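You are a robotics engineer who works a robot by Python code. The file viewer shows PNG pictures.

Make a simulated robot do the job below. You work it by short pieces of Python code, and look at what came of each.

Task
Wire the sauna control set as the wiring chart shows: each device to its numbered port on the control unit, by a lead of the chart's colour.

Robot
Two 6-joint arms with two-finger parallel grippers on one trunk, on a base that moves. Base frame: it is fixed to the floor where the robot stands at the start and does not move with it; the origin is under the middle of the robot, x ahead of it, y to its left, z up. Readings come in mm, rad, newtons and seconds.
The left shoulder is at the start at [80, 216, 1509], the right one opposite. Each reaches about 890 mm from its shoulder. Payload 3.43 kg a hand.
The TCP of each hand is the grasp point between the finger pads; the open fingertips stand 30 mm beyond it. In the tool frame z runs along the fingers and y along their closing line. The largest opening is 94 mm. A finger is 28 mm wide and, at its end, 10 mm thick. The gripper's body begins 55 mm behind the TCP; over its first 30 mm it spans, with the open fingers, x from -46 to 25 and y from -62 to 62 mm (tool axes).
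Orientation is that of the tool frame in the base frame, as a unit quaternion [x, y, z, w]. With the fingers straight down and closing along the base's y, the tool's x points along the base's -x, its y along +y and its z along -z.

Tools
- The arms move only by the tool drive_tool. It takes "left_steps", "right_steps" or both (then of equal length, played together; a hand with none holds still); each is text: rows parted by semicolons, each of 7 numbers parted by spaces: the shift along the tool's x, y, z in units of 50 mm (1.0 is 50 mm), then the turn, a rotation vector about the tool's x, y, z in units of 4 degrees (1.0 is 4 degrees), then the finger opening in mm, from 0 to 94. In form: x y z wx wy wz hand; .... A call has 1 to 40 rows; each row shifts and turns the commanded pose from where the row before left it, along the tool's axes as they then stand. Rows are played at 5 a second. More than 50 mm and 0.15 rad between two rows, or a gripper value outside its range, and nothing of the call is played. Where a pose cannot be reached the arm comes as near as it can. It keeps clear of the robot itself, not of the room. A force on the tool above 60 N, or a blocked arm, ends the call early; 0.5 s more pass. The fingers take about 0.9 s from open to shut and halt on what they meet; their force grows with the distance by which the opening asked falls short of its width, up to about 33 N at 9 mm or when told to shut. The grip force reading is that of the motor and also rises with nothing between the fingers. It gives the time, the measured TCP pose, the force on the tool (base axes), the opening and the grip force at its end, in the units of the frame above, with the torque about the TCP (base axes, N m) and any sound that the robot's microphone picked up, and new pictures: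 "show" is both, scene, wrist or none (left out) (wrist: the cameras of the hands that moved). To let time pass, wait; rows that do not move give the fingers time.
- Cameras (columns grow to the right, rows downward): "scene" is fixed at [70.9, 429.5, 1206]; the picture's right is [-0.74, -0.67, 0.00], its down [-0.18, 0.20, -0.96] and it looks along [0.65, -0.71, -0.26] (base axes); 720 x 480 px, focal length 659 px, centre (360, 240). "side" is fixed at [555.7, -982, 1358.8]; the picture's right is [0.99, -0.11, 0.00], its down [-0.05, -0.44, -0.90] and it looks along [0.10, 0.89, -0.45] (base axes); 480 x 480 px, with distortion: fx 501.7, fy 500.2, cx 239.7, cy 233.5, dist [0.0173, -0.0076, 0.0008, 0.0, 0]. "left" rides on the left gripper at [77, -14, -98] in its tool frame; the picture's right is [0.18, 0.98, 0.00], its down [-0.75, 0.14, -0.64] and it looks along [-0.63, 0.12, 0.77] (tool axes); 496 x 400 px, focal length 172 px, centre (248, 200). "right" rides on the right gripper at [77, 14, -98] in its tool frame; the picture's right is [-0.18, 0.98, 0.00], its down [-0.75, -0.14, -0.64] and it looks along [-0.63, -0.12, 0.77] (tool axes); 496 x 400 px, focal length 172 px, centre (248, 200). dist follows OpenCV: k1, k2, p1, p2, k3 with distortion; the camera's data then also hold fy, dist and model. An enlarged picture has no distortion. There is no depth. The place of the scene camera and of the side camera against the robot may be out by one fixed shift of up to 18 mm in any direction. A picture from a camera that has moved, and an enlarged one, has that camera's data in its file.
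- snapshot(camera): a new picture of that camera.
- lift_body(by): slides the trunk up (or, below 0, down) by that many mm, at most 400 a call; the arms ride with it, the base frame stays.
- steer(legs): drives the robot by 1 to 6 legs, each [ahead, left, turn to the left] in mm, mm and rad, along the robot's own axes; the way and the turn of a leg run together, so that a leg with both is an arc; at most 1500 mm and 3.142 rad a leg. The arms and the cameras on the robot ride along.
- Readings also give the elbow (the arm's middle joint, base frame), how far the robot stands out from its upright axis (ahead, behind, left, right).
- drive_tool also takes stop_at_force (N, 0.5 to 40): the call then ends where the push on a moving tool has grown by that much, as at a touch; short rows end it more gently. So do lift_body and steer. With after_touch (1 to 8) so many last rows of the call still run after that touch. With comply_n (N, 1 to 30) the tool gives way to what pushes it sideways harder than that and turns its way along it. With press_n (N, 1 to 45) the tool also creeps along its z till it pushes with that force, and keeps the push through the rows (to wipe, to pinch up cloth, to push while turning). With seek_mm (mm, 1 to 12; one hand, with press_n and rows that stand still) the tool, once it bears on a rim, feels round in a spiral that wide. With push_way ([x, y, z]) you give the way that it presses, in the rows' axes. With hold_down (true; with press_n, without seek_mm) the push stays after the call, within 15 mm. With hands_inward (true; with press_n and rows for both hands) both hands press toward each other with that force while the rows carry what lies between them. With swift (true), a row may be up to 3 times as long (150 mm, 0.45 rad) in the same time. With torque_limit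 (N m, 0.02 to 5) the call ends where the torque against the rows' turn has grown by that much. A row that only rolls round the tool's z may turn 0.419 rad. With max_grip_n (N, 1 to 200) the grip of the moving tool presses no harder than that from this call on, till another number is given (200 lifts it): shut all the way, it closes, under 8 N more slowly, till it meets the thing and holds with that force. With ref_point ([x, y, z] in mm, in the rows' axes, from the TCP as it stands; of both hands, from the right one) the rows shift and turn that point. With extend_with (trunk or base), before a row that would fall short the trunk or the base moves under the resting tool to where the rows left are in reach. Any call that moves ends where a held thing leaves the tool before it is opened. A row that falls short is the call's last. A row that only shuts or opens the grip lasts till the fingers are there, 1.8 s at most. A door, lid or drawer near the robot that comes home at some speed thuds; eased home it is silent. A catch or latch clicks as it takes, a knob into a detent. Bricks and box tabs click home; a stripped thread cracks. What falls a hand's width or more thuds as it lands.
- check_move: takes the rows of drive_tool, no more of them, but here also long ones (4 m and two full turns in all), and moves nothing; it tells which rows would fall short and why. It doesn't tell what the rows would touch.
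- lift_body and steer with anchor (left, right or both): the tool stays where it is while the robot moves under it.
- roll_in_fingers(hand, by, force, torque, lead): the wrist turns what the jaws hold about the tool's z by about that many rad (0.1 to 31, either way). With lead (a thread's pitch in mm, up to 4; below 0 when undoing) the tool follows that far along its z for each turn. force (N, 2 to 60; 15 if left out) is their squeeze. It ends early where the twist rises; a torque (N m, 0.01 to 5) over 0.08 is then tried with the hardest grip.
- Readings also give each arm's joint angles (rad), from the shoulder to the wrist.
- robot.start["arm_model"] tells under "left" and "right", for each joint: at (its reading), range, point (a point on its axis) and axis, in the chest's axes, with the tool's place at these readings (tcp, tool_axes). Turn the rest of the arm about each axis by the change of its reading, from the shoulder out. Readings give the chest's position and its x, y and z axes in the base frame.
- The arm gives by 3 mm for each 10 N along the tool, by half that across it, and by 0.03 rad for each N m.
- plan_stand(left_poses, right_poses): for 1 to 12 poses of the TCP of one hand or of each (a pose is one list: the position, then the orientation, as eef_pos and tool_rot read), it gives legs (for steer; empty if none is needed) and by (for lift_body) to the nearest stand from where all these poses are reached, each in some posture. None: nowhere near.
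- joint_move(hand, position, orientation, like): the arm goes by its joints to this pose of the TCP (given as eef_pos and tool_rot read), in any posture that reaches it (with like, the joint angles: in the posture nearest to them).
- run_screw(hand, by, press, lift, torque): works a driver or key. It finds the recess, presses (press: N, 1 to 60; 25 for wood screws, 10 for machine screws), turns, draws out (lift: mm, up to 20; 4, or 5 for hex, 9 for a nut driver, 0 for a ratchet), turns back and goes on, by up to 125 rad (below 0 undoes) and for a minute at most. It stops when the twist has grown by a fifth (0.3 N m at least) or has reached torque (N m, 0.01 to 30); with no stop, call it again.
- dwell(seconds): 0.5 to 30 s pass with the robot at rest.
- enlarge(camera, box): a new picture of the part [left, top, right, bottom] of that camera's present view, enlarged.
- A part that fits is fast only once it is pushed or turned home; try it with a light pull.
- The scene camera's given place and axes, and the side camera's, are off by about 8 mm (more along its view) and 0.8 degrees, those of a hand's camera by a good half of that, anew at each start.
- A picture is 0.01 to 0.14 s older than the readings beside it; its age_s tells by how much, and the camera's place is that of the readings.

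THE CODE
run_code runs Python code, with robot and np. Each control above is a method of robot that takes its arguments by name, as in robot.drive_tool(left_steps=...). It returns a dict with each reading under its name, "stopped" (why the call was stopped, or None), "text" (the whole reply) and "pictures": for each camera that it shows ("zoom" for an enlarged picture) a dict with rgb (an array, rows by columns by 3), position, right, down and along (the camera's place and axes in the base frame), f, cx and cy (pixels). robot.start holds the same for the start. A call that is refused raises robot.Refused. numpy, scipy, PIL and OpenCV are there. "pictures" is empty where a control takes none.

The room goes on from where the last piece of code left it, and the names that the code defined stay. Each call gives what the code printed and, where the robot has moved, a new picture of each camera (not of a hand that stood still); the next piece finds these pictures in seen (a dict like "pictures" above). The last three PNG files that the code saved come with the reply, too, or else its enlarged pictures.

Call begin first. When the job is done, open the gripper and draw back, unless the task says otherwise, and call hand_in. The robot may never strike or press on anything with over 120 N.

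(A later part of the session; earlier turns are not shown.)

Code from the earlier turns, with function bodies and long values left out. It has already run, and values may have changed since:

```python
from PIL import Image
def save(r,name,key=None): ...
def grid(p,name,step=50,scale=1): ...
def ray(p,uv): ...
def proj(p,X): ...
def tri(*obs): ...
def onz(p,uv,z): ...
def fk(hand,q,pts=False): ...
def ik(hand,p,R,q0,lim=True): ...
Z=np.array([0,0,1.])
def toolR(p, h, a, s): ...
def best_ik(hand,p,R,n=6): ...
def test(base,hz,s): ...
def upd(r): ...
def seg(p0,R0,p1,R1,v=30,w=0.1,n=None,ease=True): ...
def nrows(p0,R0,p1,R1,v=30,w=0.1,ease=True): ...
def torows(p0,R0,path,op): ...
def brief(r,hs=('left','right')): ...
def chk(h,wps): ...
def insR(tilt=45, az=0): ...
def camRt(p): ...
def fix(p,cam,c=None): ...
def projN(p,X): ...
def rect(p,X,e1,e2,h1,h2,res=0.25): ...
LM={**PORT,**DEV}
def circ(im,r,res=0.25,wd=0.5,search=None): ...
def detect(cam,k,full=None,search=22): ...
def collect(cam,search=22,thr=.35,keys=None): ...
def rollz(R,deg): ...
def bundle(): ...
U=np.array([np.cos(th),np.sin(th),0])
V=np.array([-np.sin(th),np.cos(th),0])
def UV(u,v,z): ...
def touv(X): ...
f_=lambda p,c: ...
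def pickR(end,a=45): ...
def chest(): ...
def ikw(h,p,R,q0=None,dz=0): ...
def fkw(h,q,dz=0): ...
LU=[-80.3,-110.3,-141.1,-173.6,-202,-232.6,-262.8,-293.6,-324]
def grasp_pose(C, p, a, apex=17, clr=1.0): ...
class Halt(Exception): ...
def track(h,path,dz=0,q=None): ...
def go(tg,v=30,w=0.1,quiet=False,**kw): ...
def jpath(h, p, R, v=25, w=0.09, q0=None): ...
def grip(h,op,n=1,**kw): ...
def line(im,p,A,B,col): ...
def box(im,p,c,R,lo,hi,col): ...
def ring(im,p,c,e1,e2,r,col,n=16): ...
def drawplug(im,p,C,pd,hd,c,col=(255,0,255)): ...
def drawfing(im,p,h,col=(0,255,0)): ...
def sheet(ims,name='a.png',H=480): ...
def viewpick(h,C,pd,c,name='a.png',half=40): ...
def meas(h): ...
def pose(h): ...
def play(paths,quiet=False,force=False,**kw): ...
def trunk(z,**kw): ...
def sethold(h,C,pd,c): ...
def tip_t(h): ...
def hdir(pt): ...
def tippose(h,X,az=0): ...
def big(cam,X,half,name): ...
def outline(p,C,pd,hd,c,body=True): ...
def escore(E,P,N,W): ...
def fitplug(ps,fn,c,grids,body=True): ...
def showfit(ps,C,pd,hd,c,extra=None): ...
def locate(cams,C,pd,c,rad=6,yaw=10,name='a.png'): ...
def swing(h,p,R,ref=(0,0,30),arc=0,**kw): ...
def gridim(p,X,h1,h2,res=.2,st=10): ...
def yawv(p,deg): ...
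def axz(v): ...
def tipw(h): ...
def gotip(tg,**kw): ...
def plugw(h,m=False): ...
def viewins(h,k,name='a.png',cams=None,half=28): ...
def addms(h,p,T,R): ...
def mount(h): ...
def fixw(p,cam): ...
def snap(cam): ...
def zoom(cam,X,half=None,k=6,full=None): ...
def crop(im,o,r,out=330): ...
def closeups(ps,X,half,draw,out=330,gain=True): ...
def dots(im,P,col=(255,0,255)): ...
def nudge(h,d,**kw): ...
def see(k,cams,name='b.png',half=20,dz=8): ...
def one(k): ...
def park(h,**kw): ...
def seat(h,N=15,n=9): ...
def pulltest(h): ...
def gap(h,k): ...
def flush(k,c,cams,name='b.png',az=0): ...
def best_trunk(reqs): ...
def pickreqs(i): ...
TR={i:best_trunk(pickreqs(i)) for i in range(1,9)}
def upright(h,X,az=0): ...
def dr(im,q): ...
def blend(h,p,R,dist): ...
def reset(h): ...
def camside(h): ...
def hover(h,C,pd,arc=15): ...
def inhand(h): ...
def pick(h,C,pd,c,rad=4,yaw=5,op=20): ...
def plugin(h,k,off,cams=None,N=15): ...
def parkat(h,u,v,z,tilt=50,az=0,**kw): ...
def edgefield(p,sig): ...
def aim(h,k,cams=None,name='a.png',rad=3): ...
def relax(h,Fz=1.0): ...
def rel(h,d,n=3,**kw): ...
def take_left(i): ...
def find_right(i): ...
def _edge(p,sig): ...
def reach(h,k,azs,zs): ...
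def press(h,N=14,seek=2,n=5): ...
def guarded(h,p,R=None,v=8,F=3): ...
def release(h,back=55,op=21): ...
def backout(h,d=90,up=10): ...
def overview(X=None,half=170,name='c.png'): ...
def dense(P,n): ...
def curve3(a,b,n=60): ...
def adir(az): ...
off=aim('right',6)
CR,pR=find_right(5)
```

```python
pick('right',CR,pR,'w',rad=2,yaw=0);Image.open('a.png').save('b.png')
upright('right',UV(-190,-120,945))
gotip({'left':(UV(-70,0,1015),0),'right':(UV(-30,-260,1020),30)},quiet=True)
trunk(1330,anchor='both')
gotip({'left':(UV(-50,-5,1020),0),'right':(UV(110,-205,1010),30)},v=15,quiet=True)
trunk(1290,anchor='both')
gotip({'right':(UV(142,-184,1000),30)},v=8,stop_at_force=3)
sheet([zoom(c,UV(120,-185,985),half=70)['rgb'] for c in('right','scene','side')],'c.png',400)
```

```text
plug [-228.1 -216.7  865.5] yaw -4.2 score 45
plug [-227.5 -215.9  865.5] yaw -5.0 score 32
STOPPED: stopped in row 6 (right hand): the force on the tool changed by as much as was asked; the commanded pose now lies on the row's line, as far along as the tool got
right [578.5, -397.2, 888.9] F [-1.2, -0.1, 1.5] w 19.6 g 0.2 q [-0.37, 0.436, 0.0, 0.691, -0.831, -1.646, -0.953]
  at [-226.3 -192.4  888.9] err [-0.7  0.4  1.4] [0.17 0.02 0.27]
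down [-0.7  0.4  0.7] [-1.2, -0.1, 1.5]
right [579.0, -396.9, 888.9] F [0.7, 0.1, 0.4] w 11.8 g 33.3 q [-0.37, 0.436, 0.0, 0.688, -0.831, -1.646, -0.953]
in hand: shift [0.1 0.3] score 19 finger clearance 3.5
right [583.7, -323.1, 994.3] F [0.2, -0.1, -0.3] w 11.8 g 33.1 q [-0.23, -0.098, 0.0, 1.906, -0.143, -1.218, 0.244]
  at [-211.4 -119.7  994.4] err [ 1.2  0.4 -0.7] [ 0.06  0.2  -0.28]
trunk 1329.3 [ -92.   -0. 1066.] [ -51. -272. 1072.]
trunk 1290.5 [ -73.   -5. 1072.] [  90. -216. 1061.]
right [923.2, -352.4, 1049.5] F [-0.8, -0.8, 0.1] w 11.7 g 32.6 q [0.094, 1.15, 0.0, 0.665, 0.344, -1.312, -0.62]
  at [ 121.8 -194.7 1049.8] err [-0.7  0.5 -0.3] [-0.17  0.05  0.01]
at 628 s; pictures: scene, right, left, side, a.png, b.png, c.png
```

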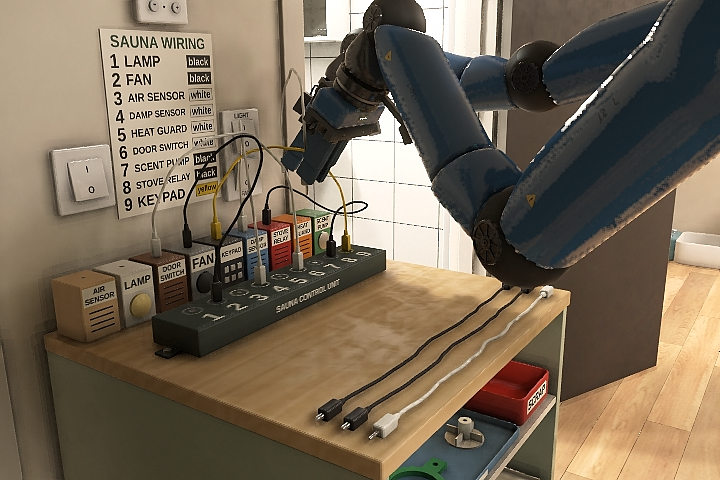

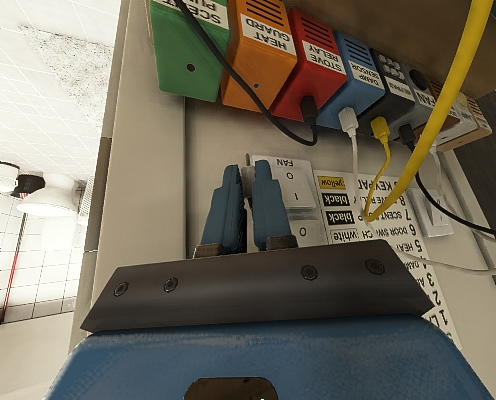

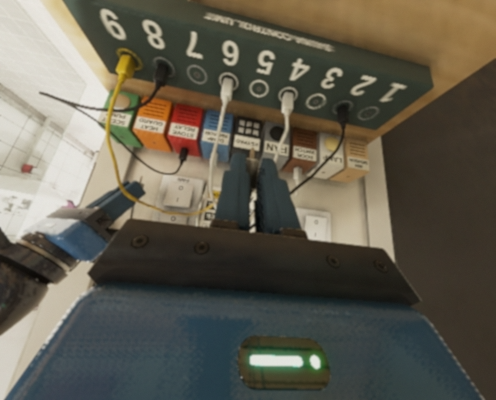

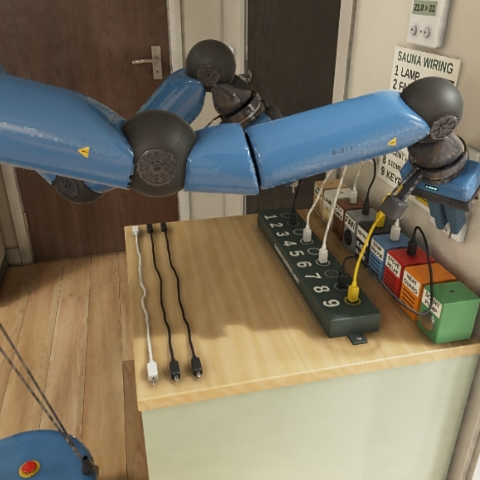

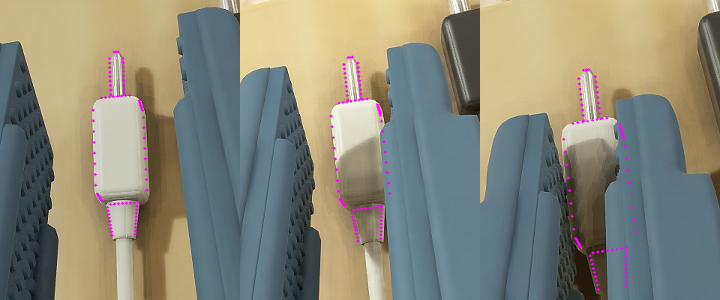

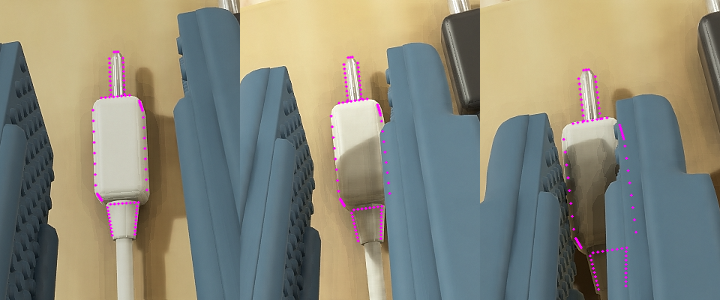

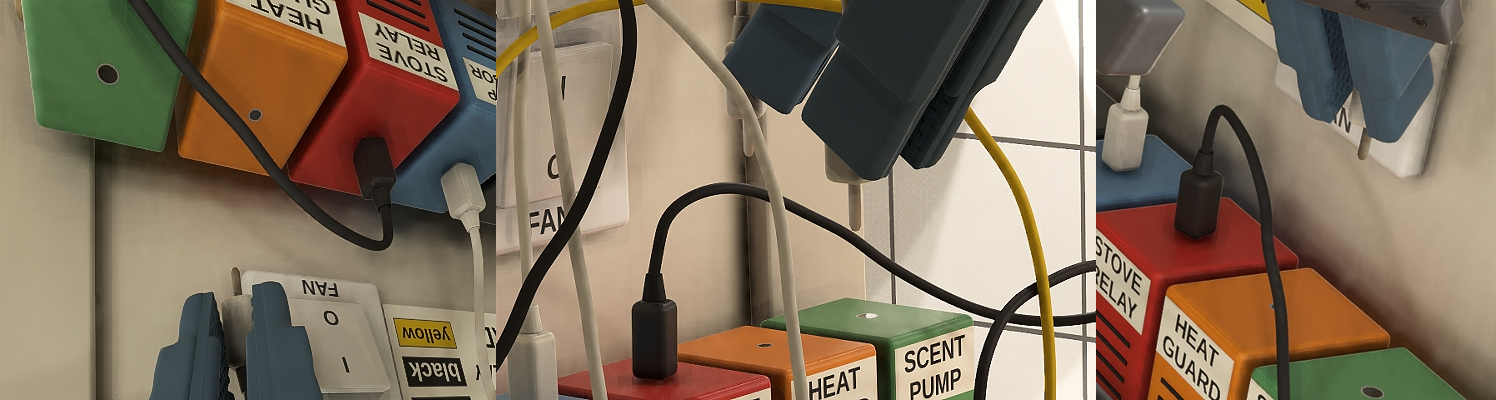

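```python
gotip({'left':(UV(-45,-10,1005),0)},quiet=True)
r=gotip({'right':(UV(142,-184,960),30)},v=6,stop_at_force=3)
ims=[zoom(c,UV(120,-185,965),half=55)['rgb'] for c in('right','scene','side')];sheet(ims,'b.png',360)
if not r['stopped']:
    r=gotip({'right':(LM['heat']+10*Z,30)},v=5,stop_at_force=3)
    sheet([zoom(c,UV(120,-185,965),half=55)['rgb'] for c in('right','scene','side')],'c.png',360)
    off=aim('right','heat')
```

```text
right [926.2, -351.8, 1009.8] F [0.2, 0.5, 1.0] w 11.7 g 33.1 q [0.096, 1.131, 0.0, 0.578, 0.365, -1.208, -0.661]
  at [ 123.3 -194.7 1010. ] err [ 0.8  0.7 -0.1] [ 0.02 -0.08 -0.01]
right [907.3, -345.6, 993.6] F [0.4, 0.0, -0.2] w 11.7 g 33.0 q [0.084, 1.021, 0.0, 0.754, 0.349, -1.267, -0.623]
  at [ 107.2 -185.3  993.8] err [-0.5 -0.1 -0.2] [ 0.02 -0.07 -0.01]
tip-socket [-1.08 -1.46  9.72] vs model [-0.6 -1.4 -0.1] tilt 0.8 score 86
at 633 s; pictures: scene, right, left, side, b.png, c.png, a.png
```

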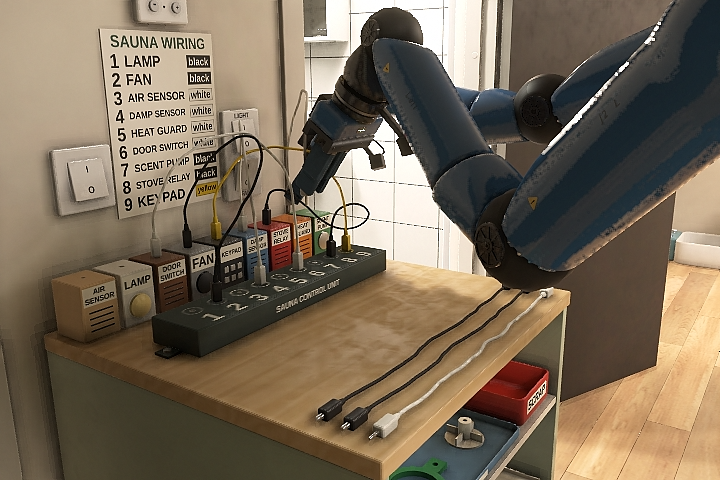

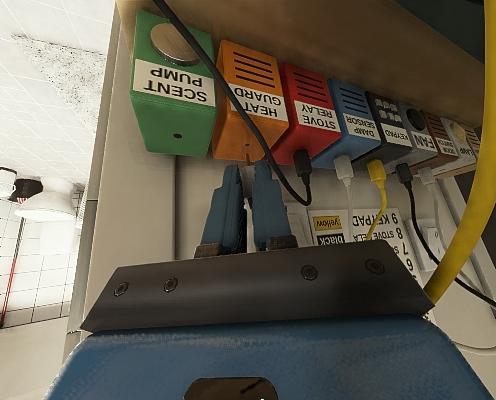

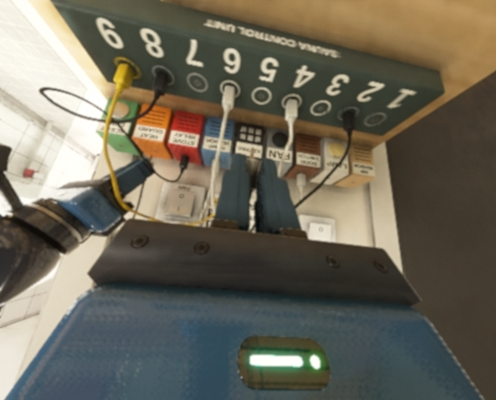

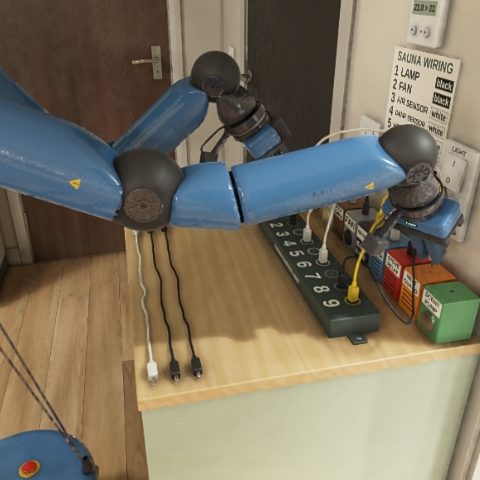

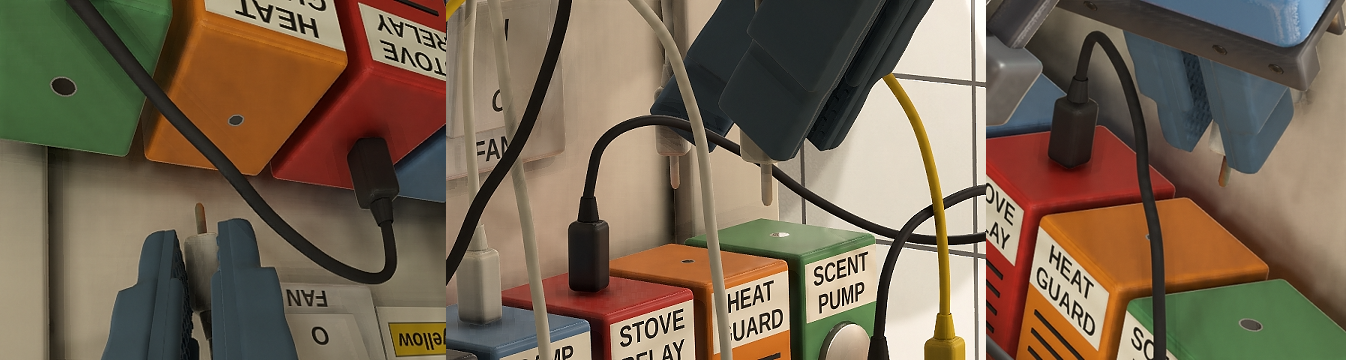

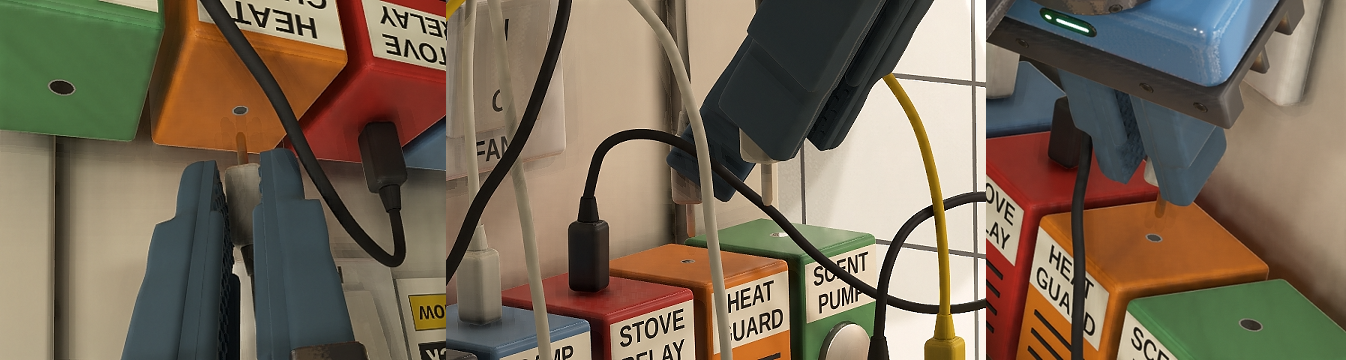

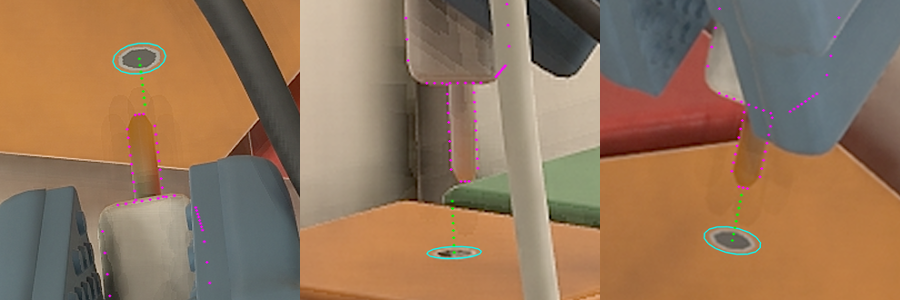

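```python
plugin('right','heat',off)
release('right');flush('heat','w',('right','scene','side'),az=30)
backout('right',100,15);overview(UV(60,-100,1010))
```

```text
tip-socket [-0.19 -0.18  5.93] vs model [-1.  -1.   0.1] tilt 0.4 score 85
['the right tool went since the first touch: [0.1, -0.3, -7.1]', 'stopped in row 5 (right hand): it sank and bears again, or is held from two sides; the commanded pose is now the measured one']
 moved [ -0.3  -1.1 -18.1] rot [ 0.6 -0.6  0.1] F [-1.5, -0.6, -0.6]
  ! heard: snap
 seat [-0.3  1.1 -1.7] [-5.9, -0.1, 15.0]
depth 13.9 of 14.0
 F [-1.7, 0.2, 4.1] F [0.0, 1.4, -0.7] F [-1.0, 0.3, -3.1]depth after pull 14.8
 F [0.5, -1.7, 1.2]right [908.6, -342.5, 969.2] F [-0.6, 0.1, 0.6] w 20.8 g 0.1 q [0.08, 0.997, 0.0, 0.717, 0.363, -1.194, -0.648]
at 651 s; pictures: scene, right, side, a.png, b.png, c.png
```

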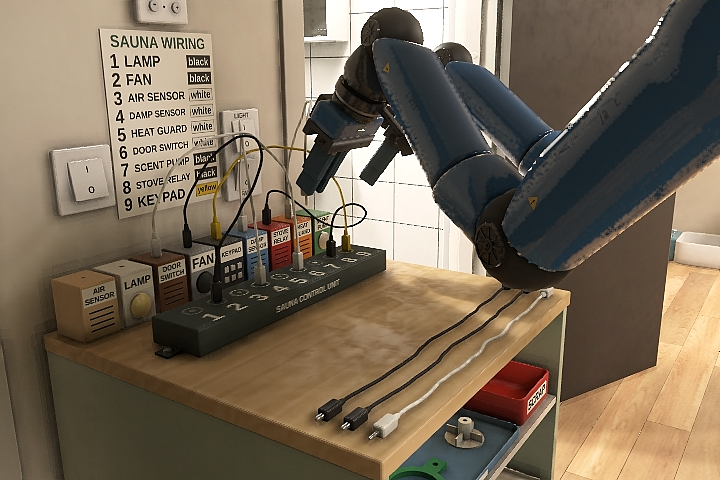

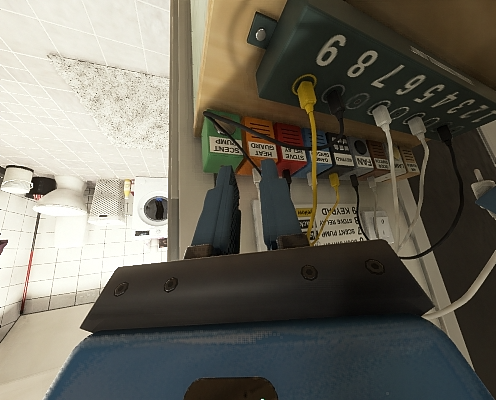

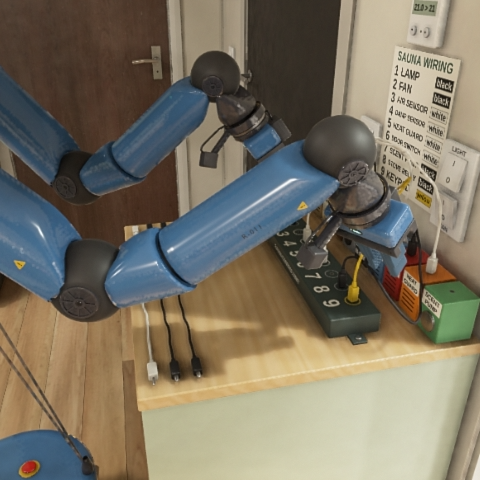

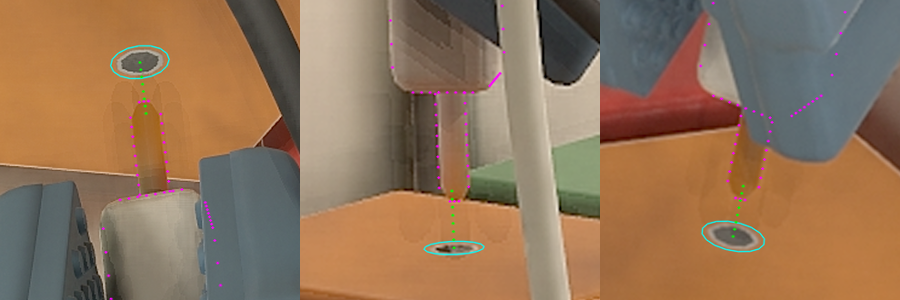

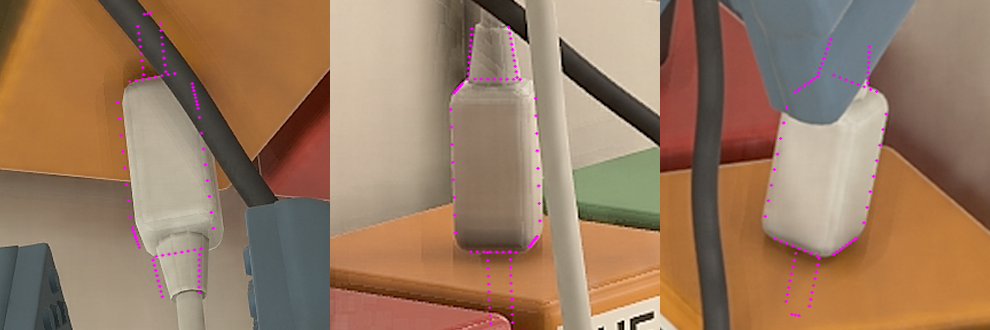

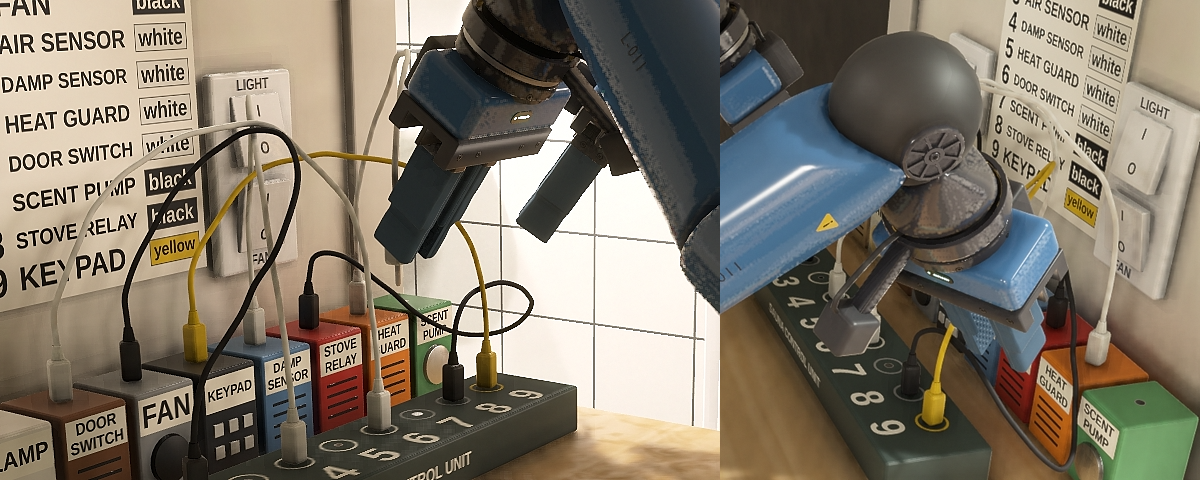

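```python
parkat('right',-170,-300,1000)
gotip({'left':(LM[5]+45*Z-25*U,0)},v=10,stop_at_force=3,quiet=True)
gotip({'left':(LM[5]+8*Z,0)},v=8,stop_at_force=3)
off=aim('left',5);overview(UV(60,-60,1010))
```

```text
left [753.0, -177.1, 953.5] F [-0.1, -0.3, -0.4] w 11.8 g 33.3 q [-0.447, 0.648, 0.0, 1.344, -0.251, -1.431, 0.41]
  at [-23.2   1.  953.7] err [-0.6  0.9 -0.2] [-0.04 -0.01  0.09]
tip-socket [-0.68  1.05  6.77] vs model [-0.2  0.1 -1.1] tilt 0.4 score 78
at 660 s; pictures: scene, right, left, side, a.png, c.png
```

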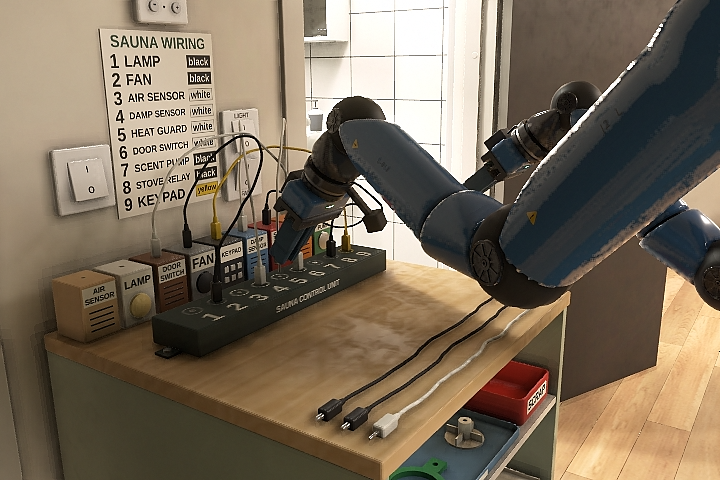

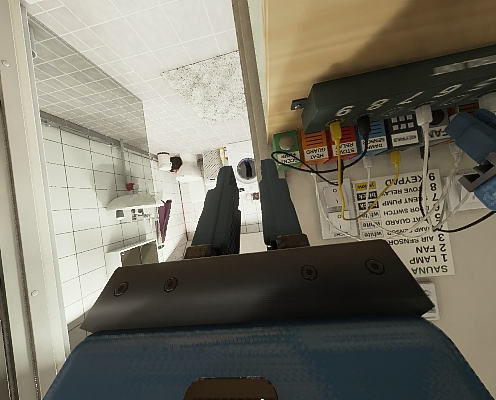

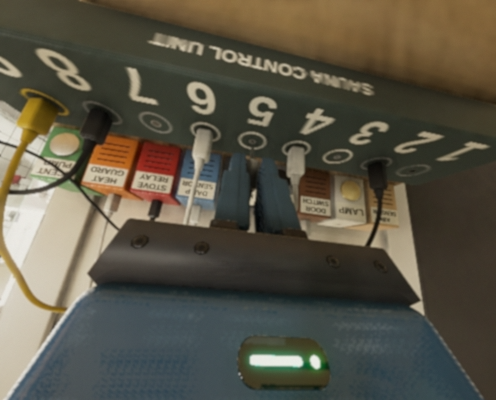

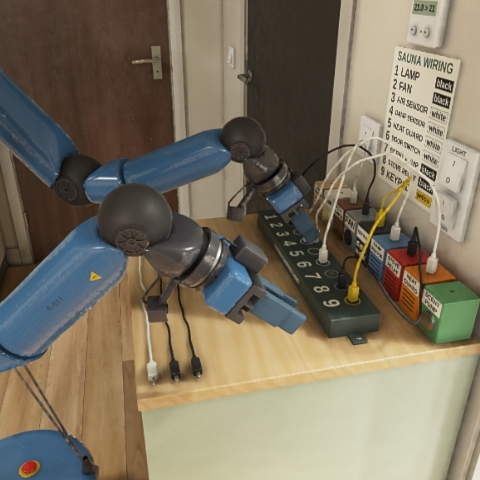

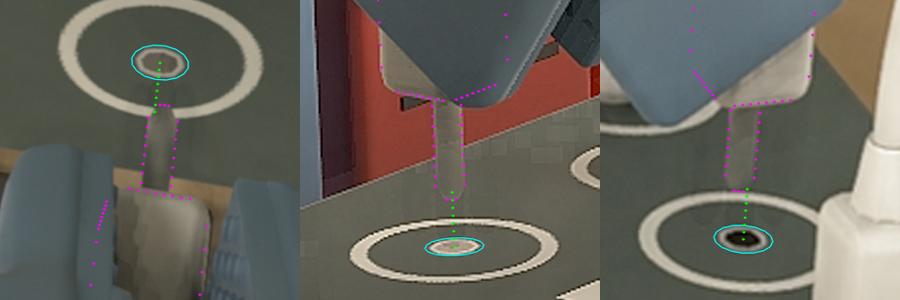

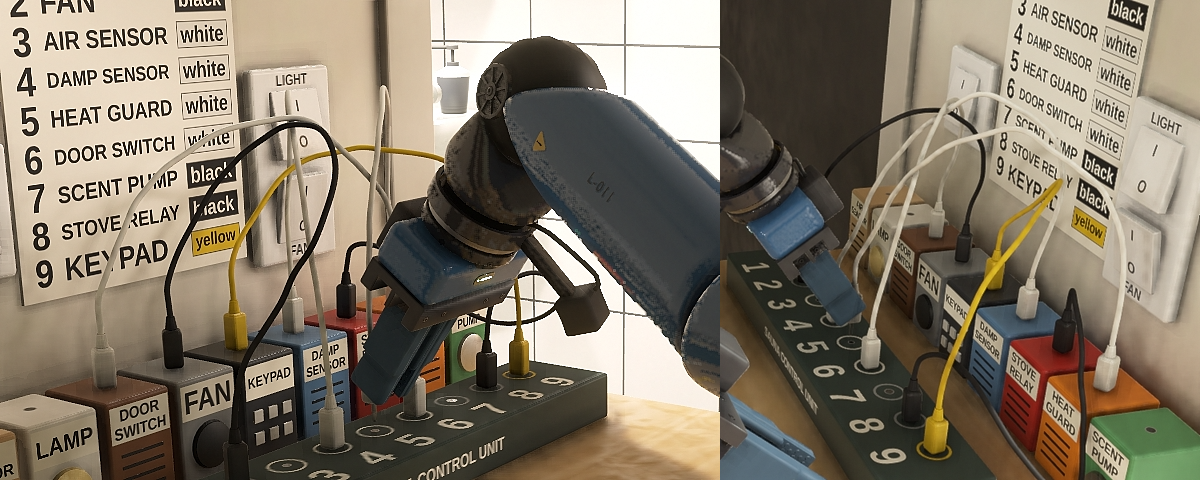

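```python
plugin('left',5,off)
release('left');flush(5,'w',('left','scene','side'))
backout('left',45,0)
trunk(1390,anchor='both')
parkat('right',-210,-260,975);parkat('left',-210,215,950)
trunk(1505);overview(UV(60,-50,1000))
```

```text
tip-socket [-0.29 -0.08  5.65] vs model [-0.9 -0.  -1. ] tilt 2.1 score 71
['the left tool went since the first touch: [0.2, -0.2, -4.7]', 'heard: snap', 'stopped in row 5 (left hand): it sank and bears again, or is held from two sides; the commanded pose is now the measured one']
 moved [  0.3  -0.4 -20.3] rot [ 0.  -0.1  0.7] F [-1.2, -0.9, 0.4]
 seat [-1.6  0.2  0. ] [-4.1, 0.5, 14.4]
depth 14.7 of 14.0
 F [-0.6, 1.4, 2.7] F [0.4, -0.8, -4.0]depth after pull 15.1
 F [-0.1, -0.4, -0.6]left [755.0, -179.1, 931.2] F [0.0, -0.5, -0.3] w 20.6 g 0.1 q [-0.45, 0.632, 0.0, 1.299, -0.265, -1.375, 0.438]
trunk 1389.8 [-100.    0.  976.] [-170. -301. 1000.]
trunk 1505.3 [-208.  216. 1065.] [-210. -258. 1091.]
at 697 s; pictures: scene, right, left, side, a.png, b.png, c.png
```

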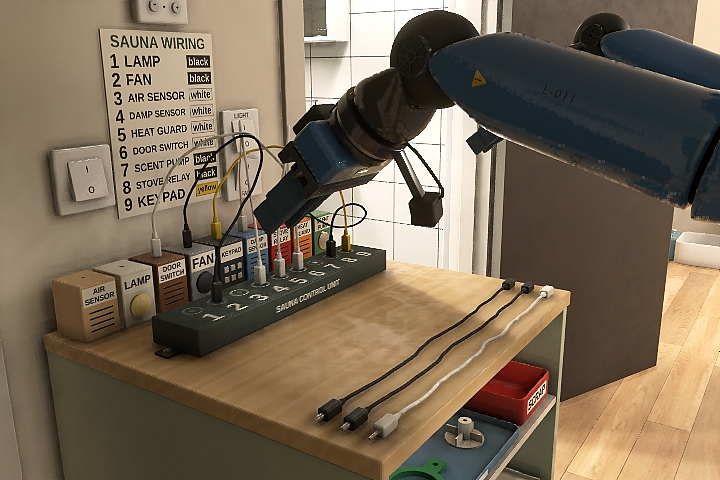

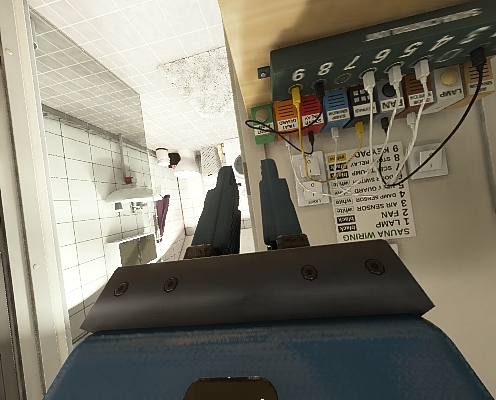

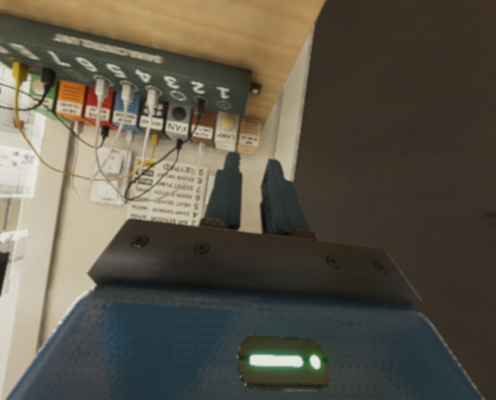

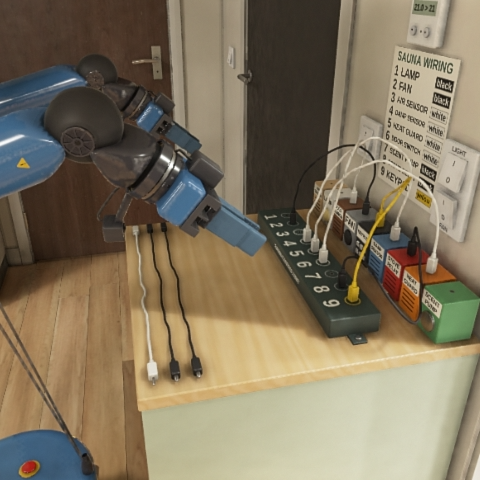

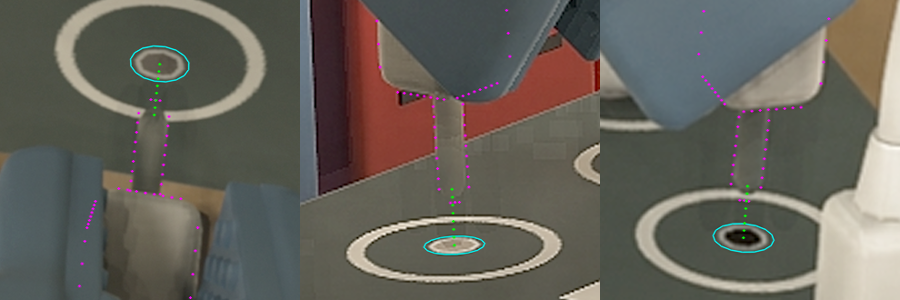

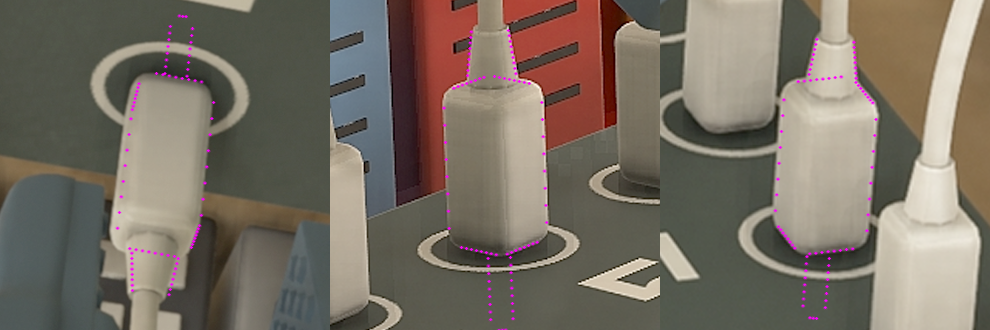

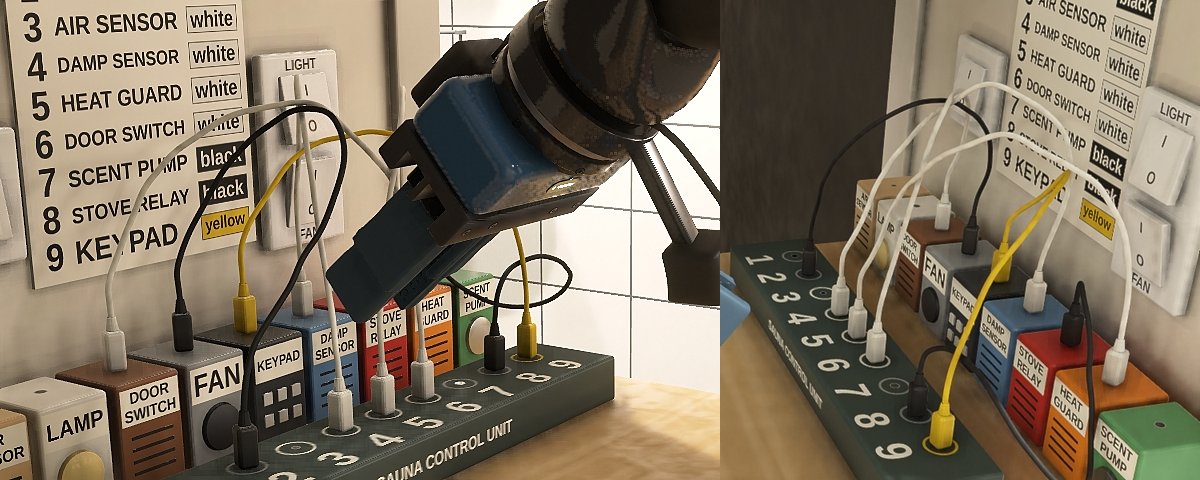

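```python
take_left(6)
upright('left',UV(LU[6],165,925))
CR,pR=find_right(6)
```

```text
plug [-263.5  230.8  866.3] yaw -0.2 score 41
plug [-263.   231.7  866.3] yaw 1.0 score 27
down [ 0.2 -0.1 -0.6] [-0.2, -0.7, 1.1]
left [489.4, -4.8, 888.5] F [1.0, 0.1, 1.6] w 11.9 g 33.2 q [-0.485, 0.349, 0.0, 0.77, -0.817, -1.67, -0.927]
in hand: shift [-0.4 -0.6] score 16 finger clearance 3.1
left [472.6, -50.9, 970.8] F [-0.1, 0.7, -0.4] w 11.8 g 33.0 q [-0.3, -0.298, 0.0, 1.955, -0.187, -1.072, 0.333]
  at [-284.9  164.9  970.7] err [0.5 0.  0.5] [-0.11  0.01 -0.33]
plug [-258.9 -225.5  865.5] yaw -4.6 score 44
at 723 s; pictures: scene, right, left, side, b.png, a.png
```

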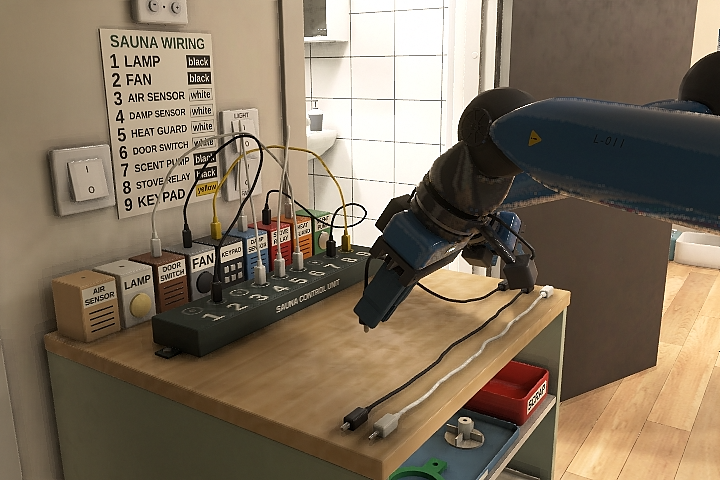

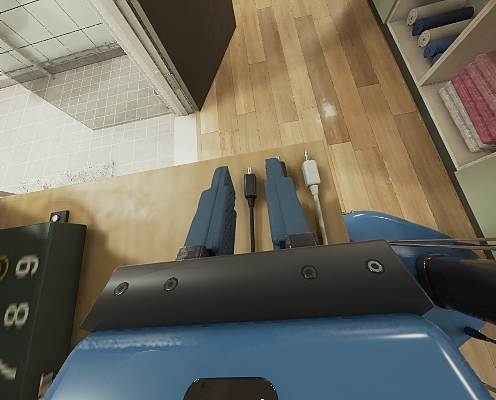

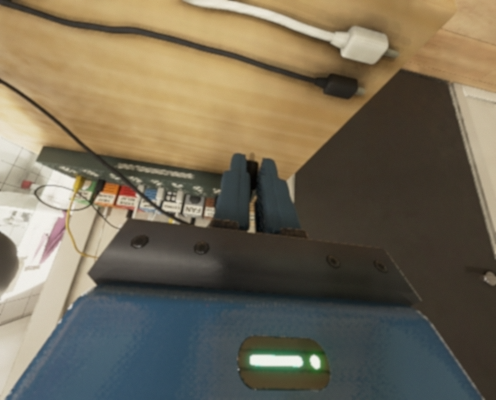

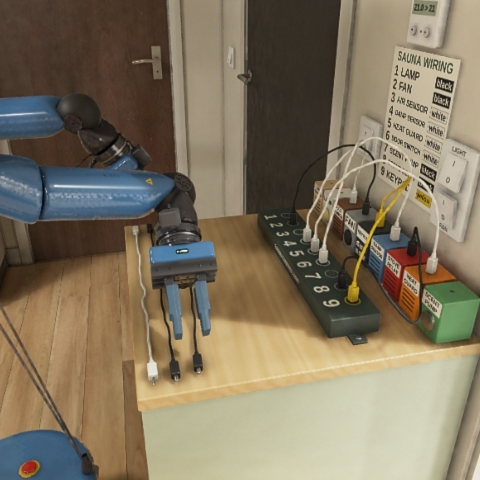

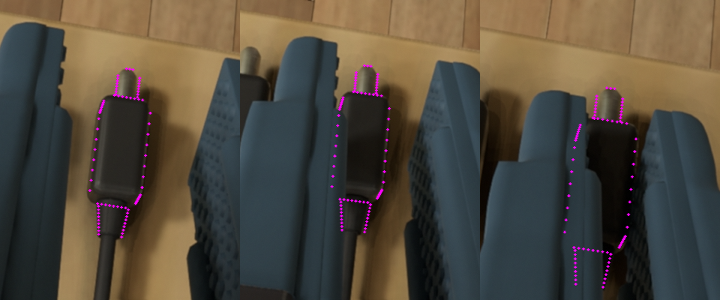

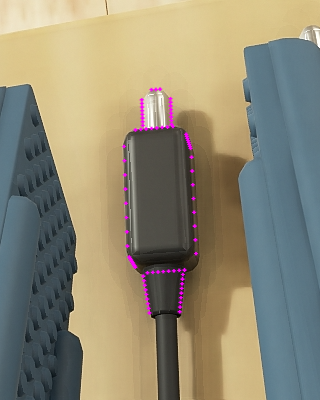

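```python
pick('right',CR,pR,'b',rad=2,yaw=0);Image.open('a.png').save('b.png')
upright('right',UV(-220,-120,945))
gotip({'left':(UV(-70,-50,1015),0),'right':(UV(-30,-300,1020),25)},quiet=True)
trunk(1330,anchor='both')
gotip({'left':(UV(-50,-60,1010),0),'right':(LM['scent']+55*Z-5*V,25)},v=15,quiet=True)
trunk(1295,anchor='both')
gotip({'right':(LM['scent']+8*Z,25)},v=8,stop_at_force=3)
off=aim('right','scent');overview(UV(60,-120,1010))
```

```text
plug [-258.9 -225.5  865.5] yaw -4.4 score 44
plug [-258.5 -225.8  865.5] yaw -2.4 score 35
down [-0.   0.1 -0.1] [0.8, -0.1, -0.3]
right [549.3, -411.0, 888.8] F [-1.3, 0.4, 1.1] w 11.9 g 33.5 q [-0.377, 0.321, 0.0, 0.82, -0.836, -1.646, -0.972]
in hand: shift [-0.3 -0.1] score 18 finger clearance 3.2
right [552.9, -328.1, 989.7] F [-0.1, -0.2, 0.0] w 11.9 g 33.0 q [-0.244, -0.185, 0.0, 1.923, -0.148, -1.147, 0.265]
  at [-242.4 -120.4  989.8] err [ 0.3 -0.4 -0.5] [0.28 0.13 0.29]
trunk 1330.3 [ -91.  -48. 1061.] [ -51. -311. 1068.]
trunk 1295.2 [ -72.  -61. 1055.] [ 106. -245. 1034.]
right [916.7, -398.6, 987.6] F [-0.1, -0.1, 0.0] w 11.8 g 32.7 q [0.154, 1.028, 0.0, 0.71, 0.347, -1.232, -0.616]
  at [ 107.8 -240.1  987.4] err [0.9 1.4 0.3] [0.12 0.15 0.01]
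tip-socket [0.01 1.1  7.56] vs model [-1.  -0.3 -0.7] tilt 0.7 score 67
at 750 s; pictures: scene, right, left, side, b.png, a.png, c.png
```

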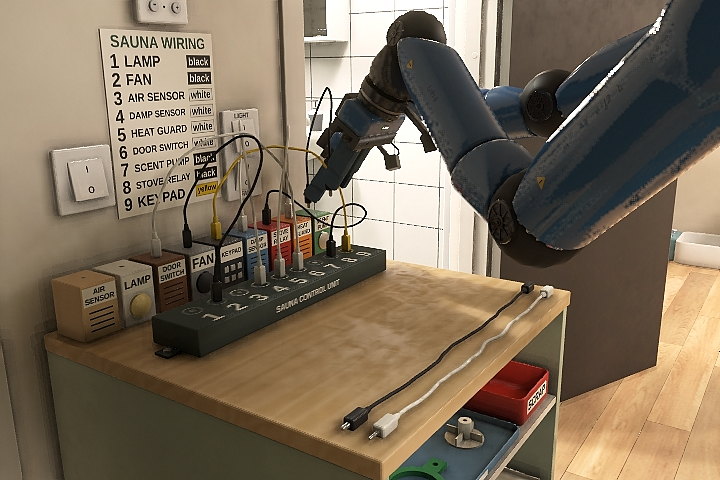

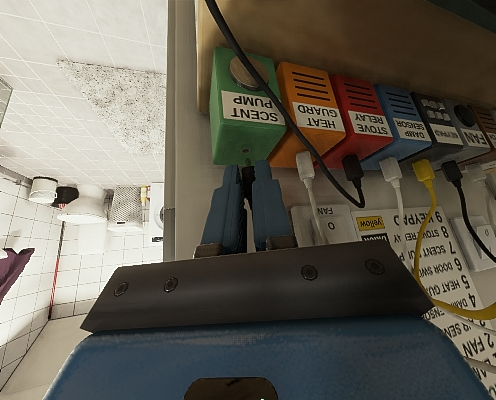

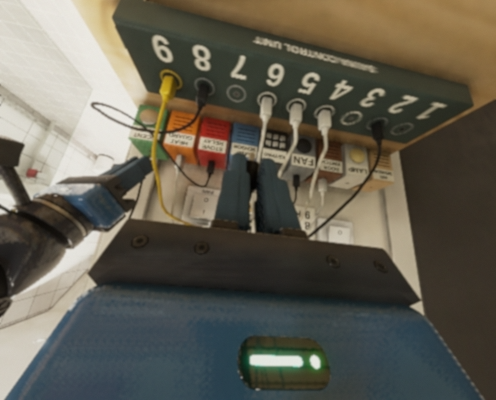

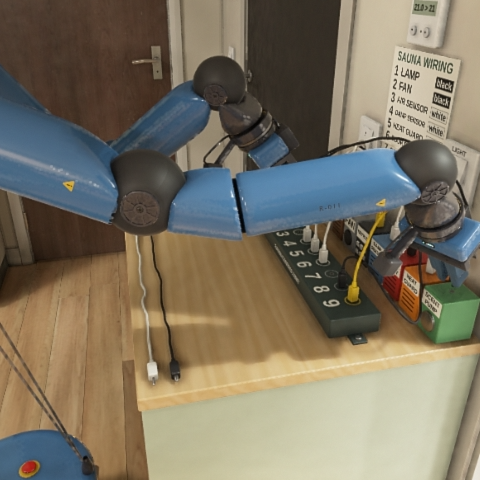

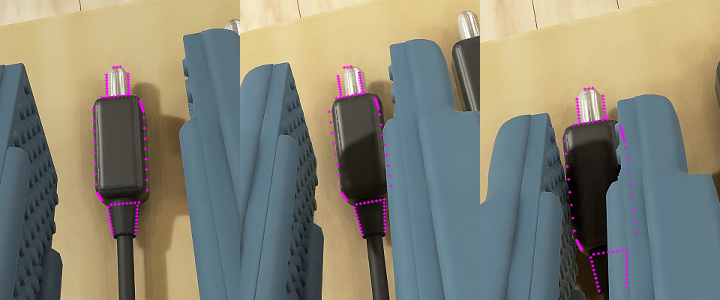

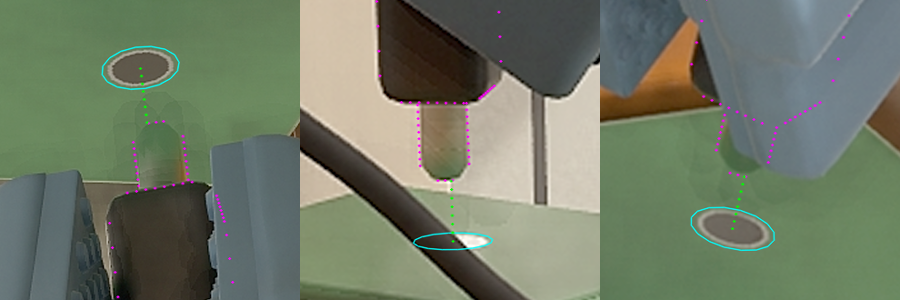

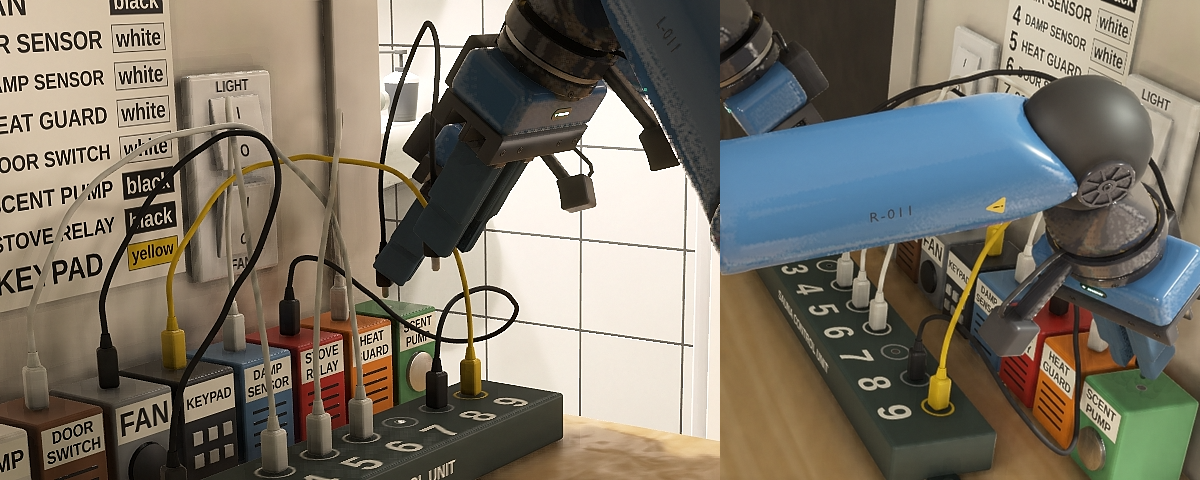

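```python
plugin('right','scent',off)
release('right');flush('scent','b',('right','scene','side'),az=25)
backout('right',90,15);parkat('right',-170,-330,1000)
gotip({'left':(LM[7]+45*Z-25*U,0)},v=10,stop_at_force=3,quiet=True)
gotip({'left':(LM[7]+8*Z,0)},v=8,stop_at_force=3)
off=aim('left',7);overview(UV(60,-100,1010))
```

```text
tip-socket [-0.72 -1.12  4.73] vs model [-1.9 -1.  -1.1] tilt 1.0 score 68
tip-socket [1.04 0.2  5.67] vs model [-1.2 -0.8 -0.7] tilt 0.9 score 67
['the right tool went since the first touch: [-0.4, -0.2, -7.0]', 'heard: snap', 'stopped in row 5 (right hand): it sank and bears again, or is held from two sides; the commanded pose is now the measured one']
 moved [ -2.5   0.8 -15.7] rot [ 0.4 -0.9  0.1] F [-2.3, 0.6, 2.3]
 seat [-0.3 -0.2 -0.3] [-7.1, 0.0, 15.0]
depth 10.4 of 9.5
 F [-0.5, 0.6, 3.1] F [-0.4, -0.1, -1.9] F [1.5, -0.5, -3.3]depth after pull 10.1
 F [-1.3, 0.4, -0.1]right [917.7, -400.4, 970.1] F [-0.4, -0.8, 0.5] w 20.6 g 0.0 q [0.157, 1.011, 0.0, 0.682, 0.361, -1.178, -0.641]
left [764.4, -263.9, 948.6] F [-0.1, -0.9, -0.7] w 11.8 g 33.0 q [-0.576, 0.768, 0.0, 1.096, -0.321, -1.339, 0.56]
  at [-23.4 -84.5 948.4] err [-0.6 -0.7  0.1] [-0.12 -0.11 -0.15]
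tip-socket [-1.64 -0.64  8.53] vs model [-1.1  0.1  0.3] tilt 1.3 score 45
at 778 s; pictures: scene, right, left, side, b.png, a.png, c.png
```

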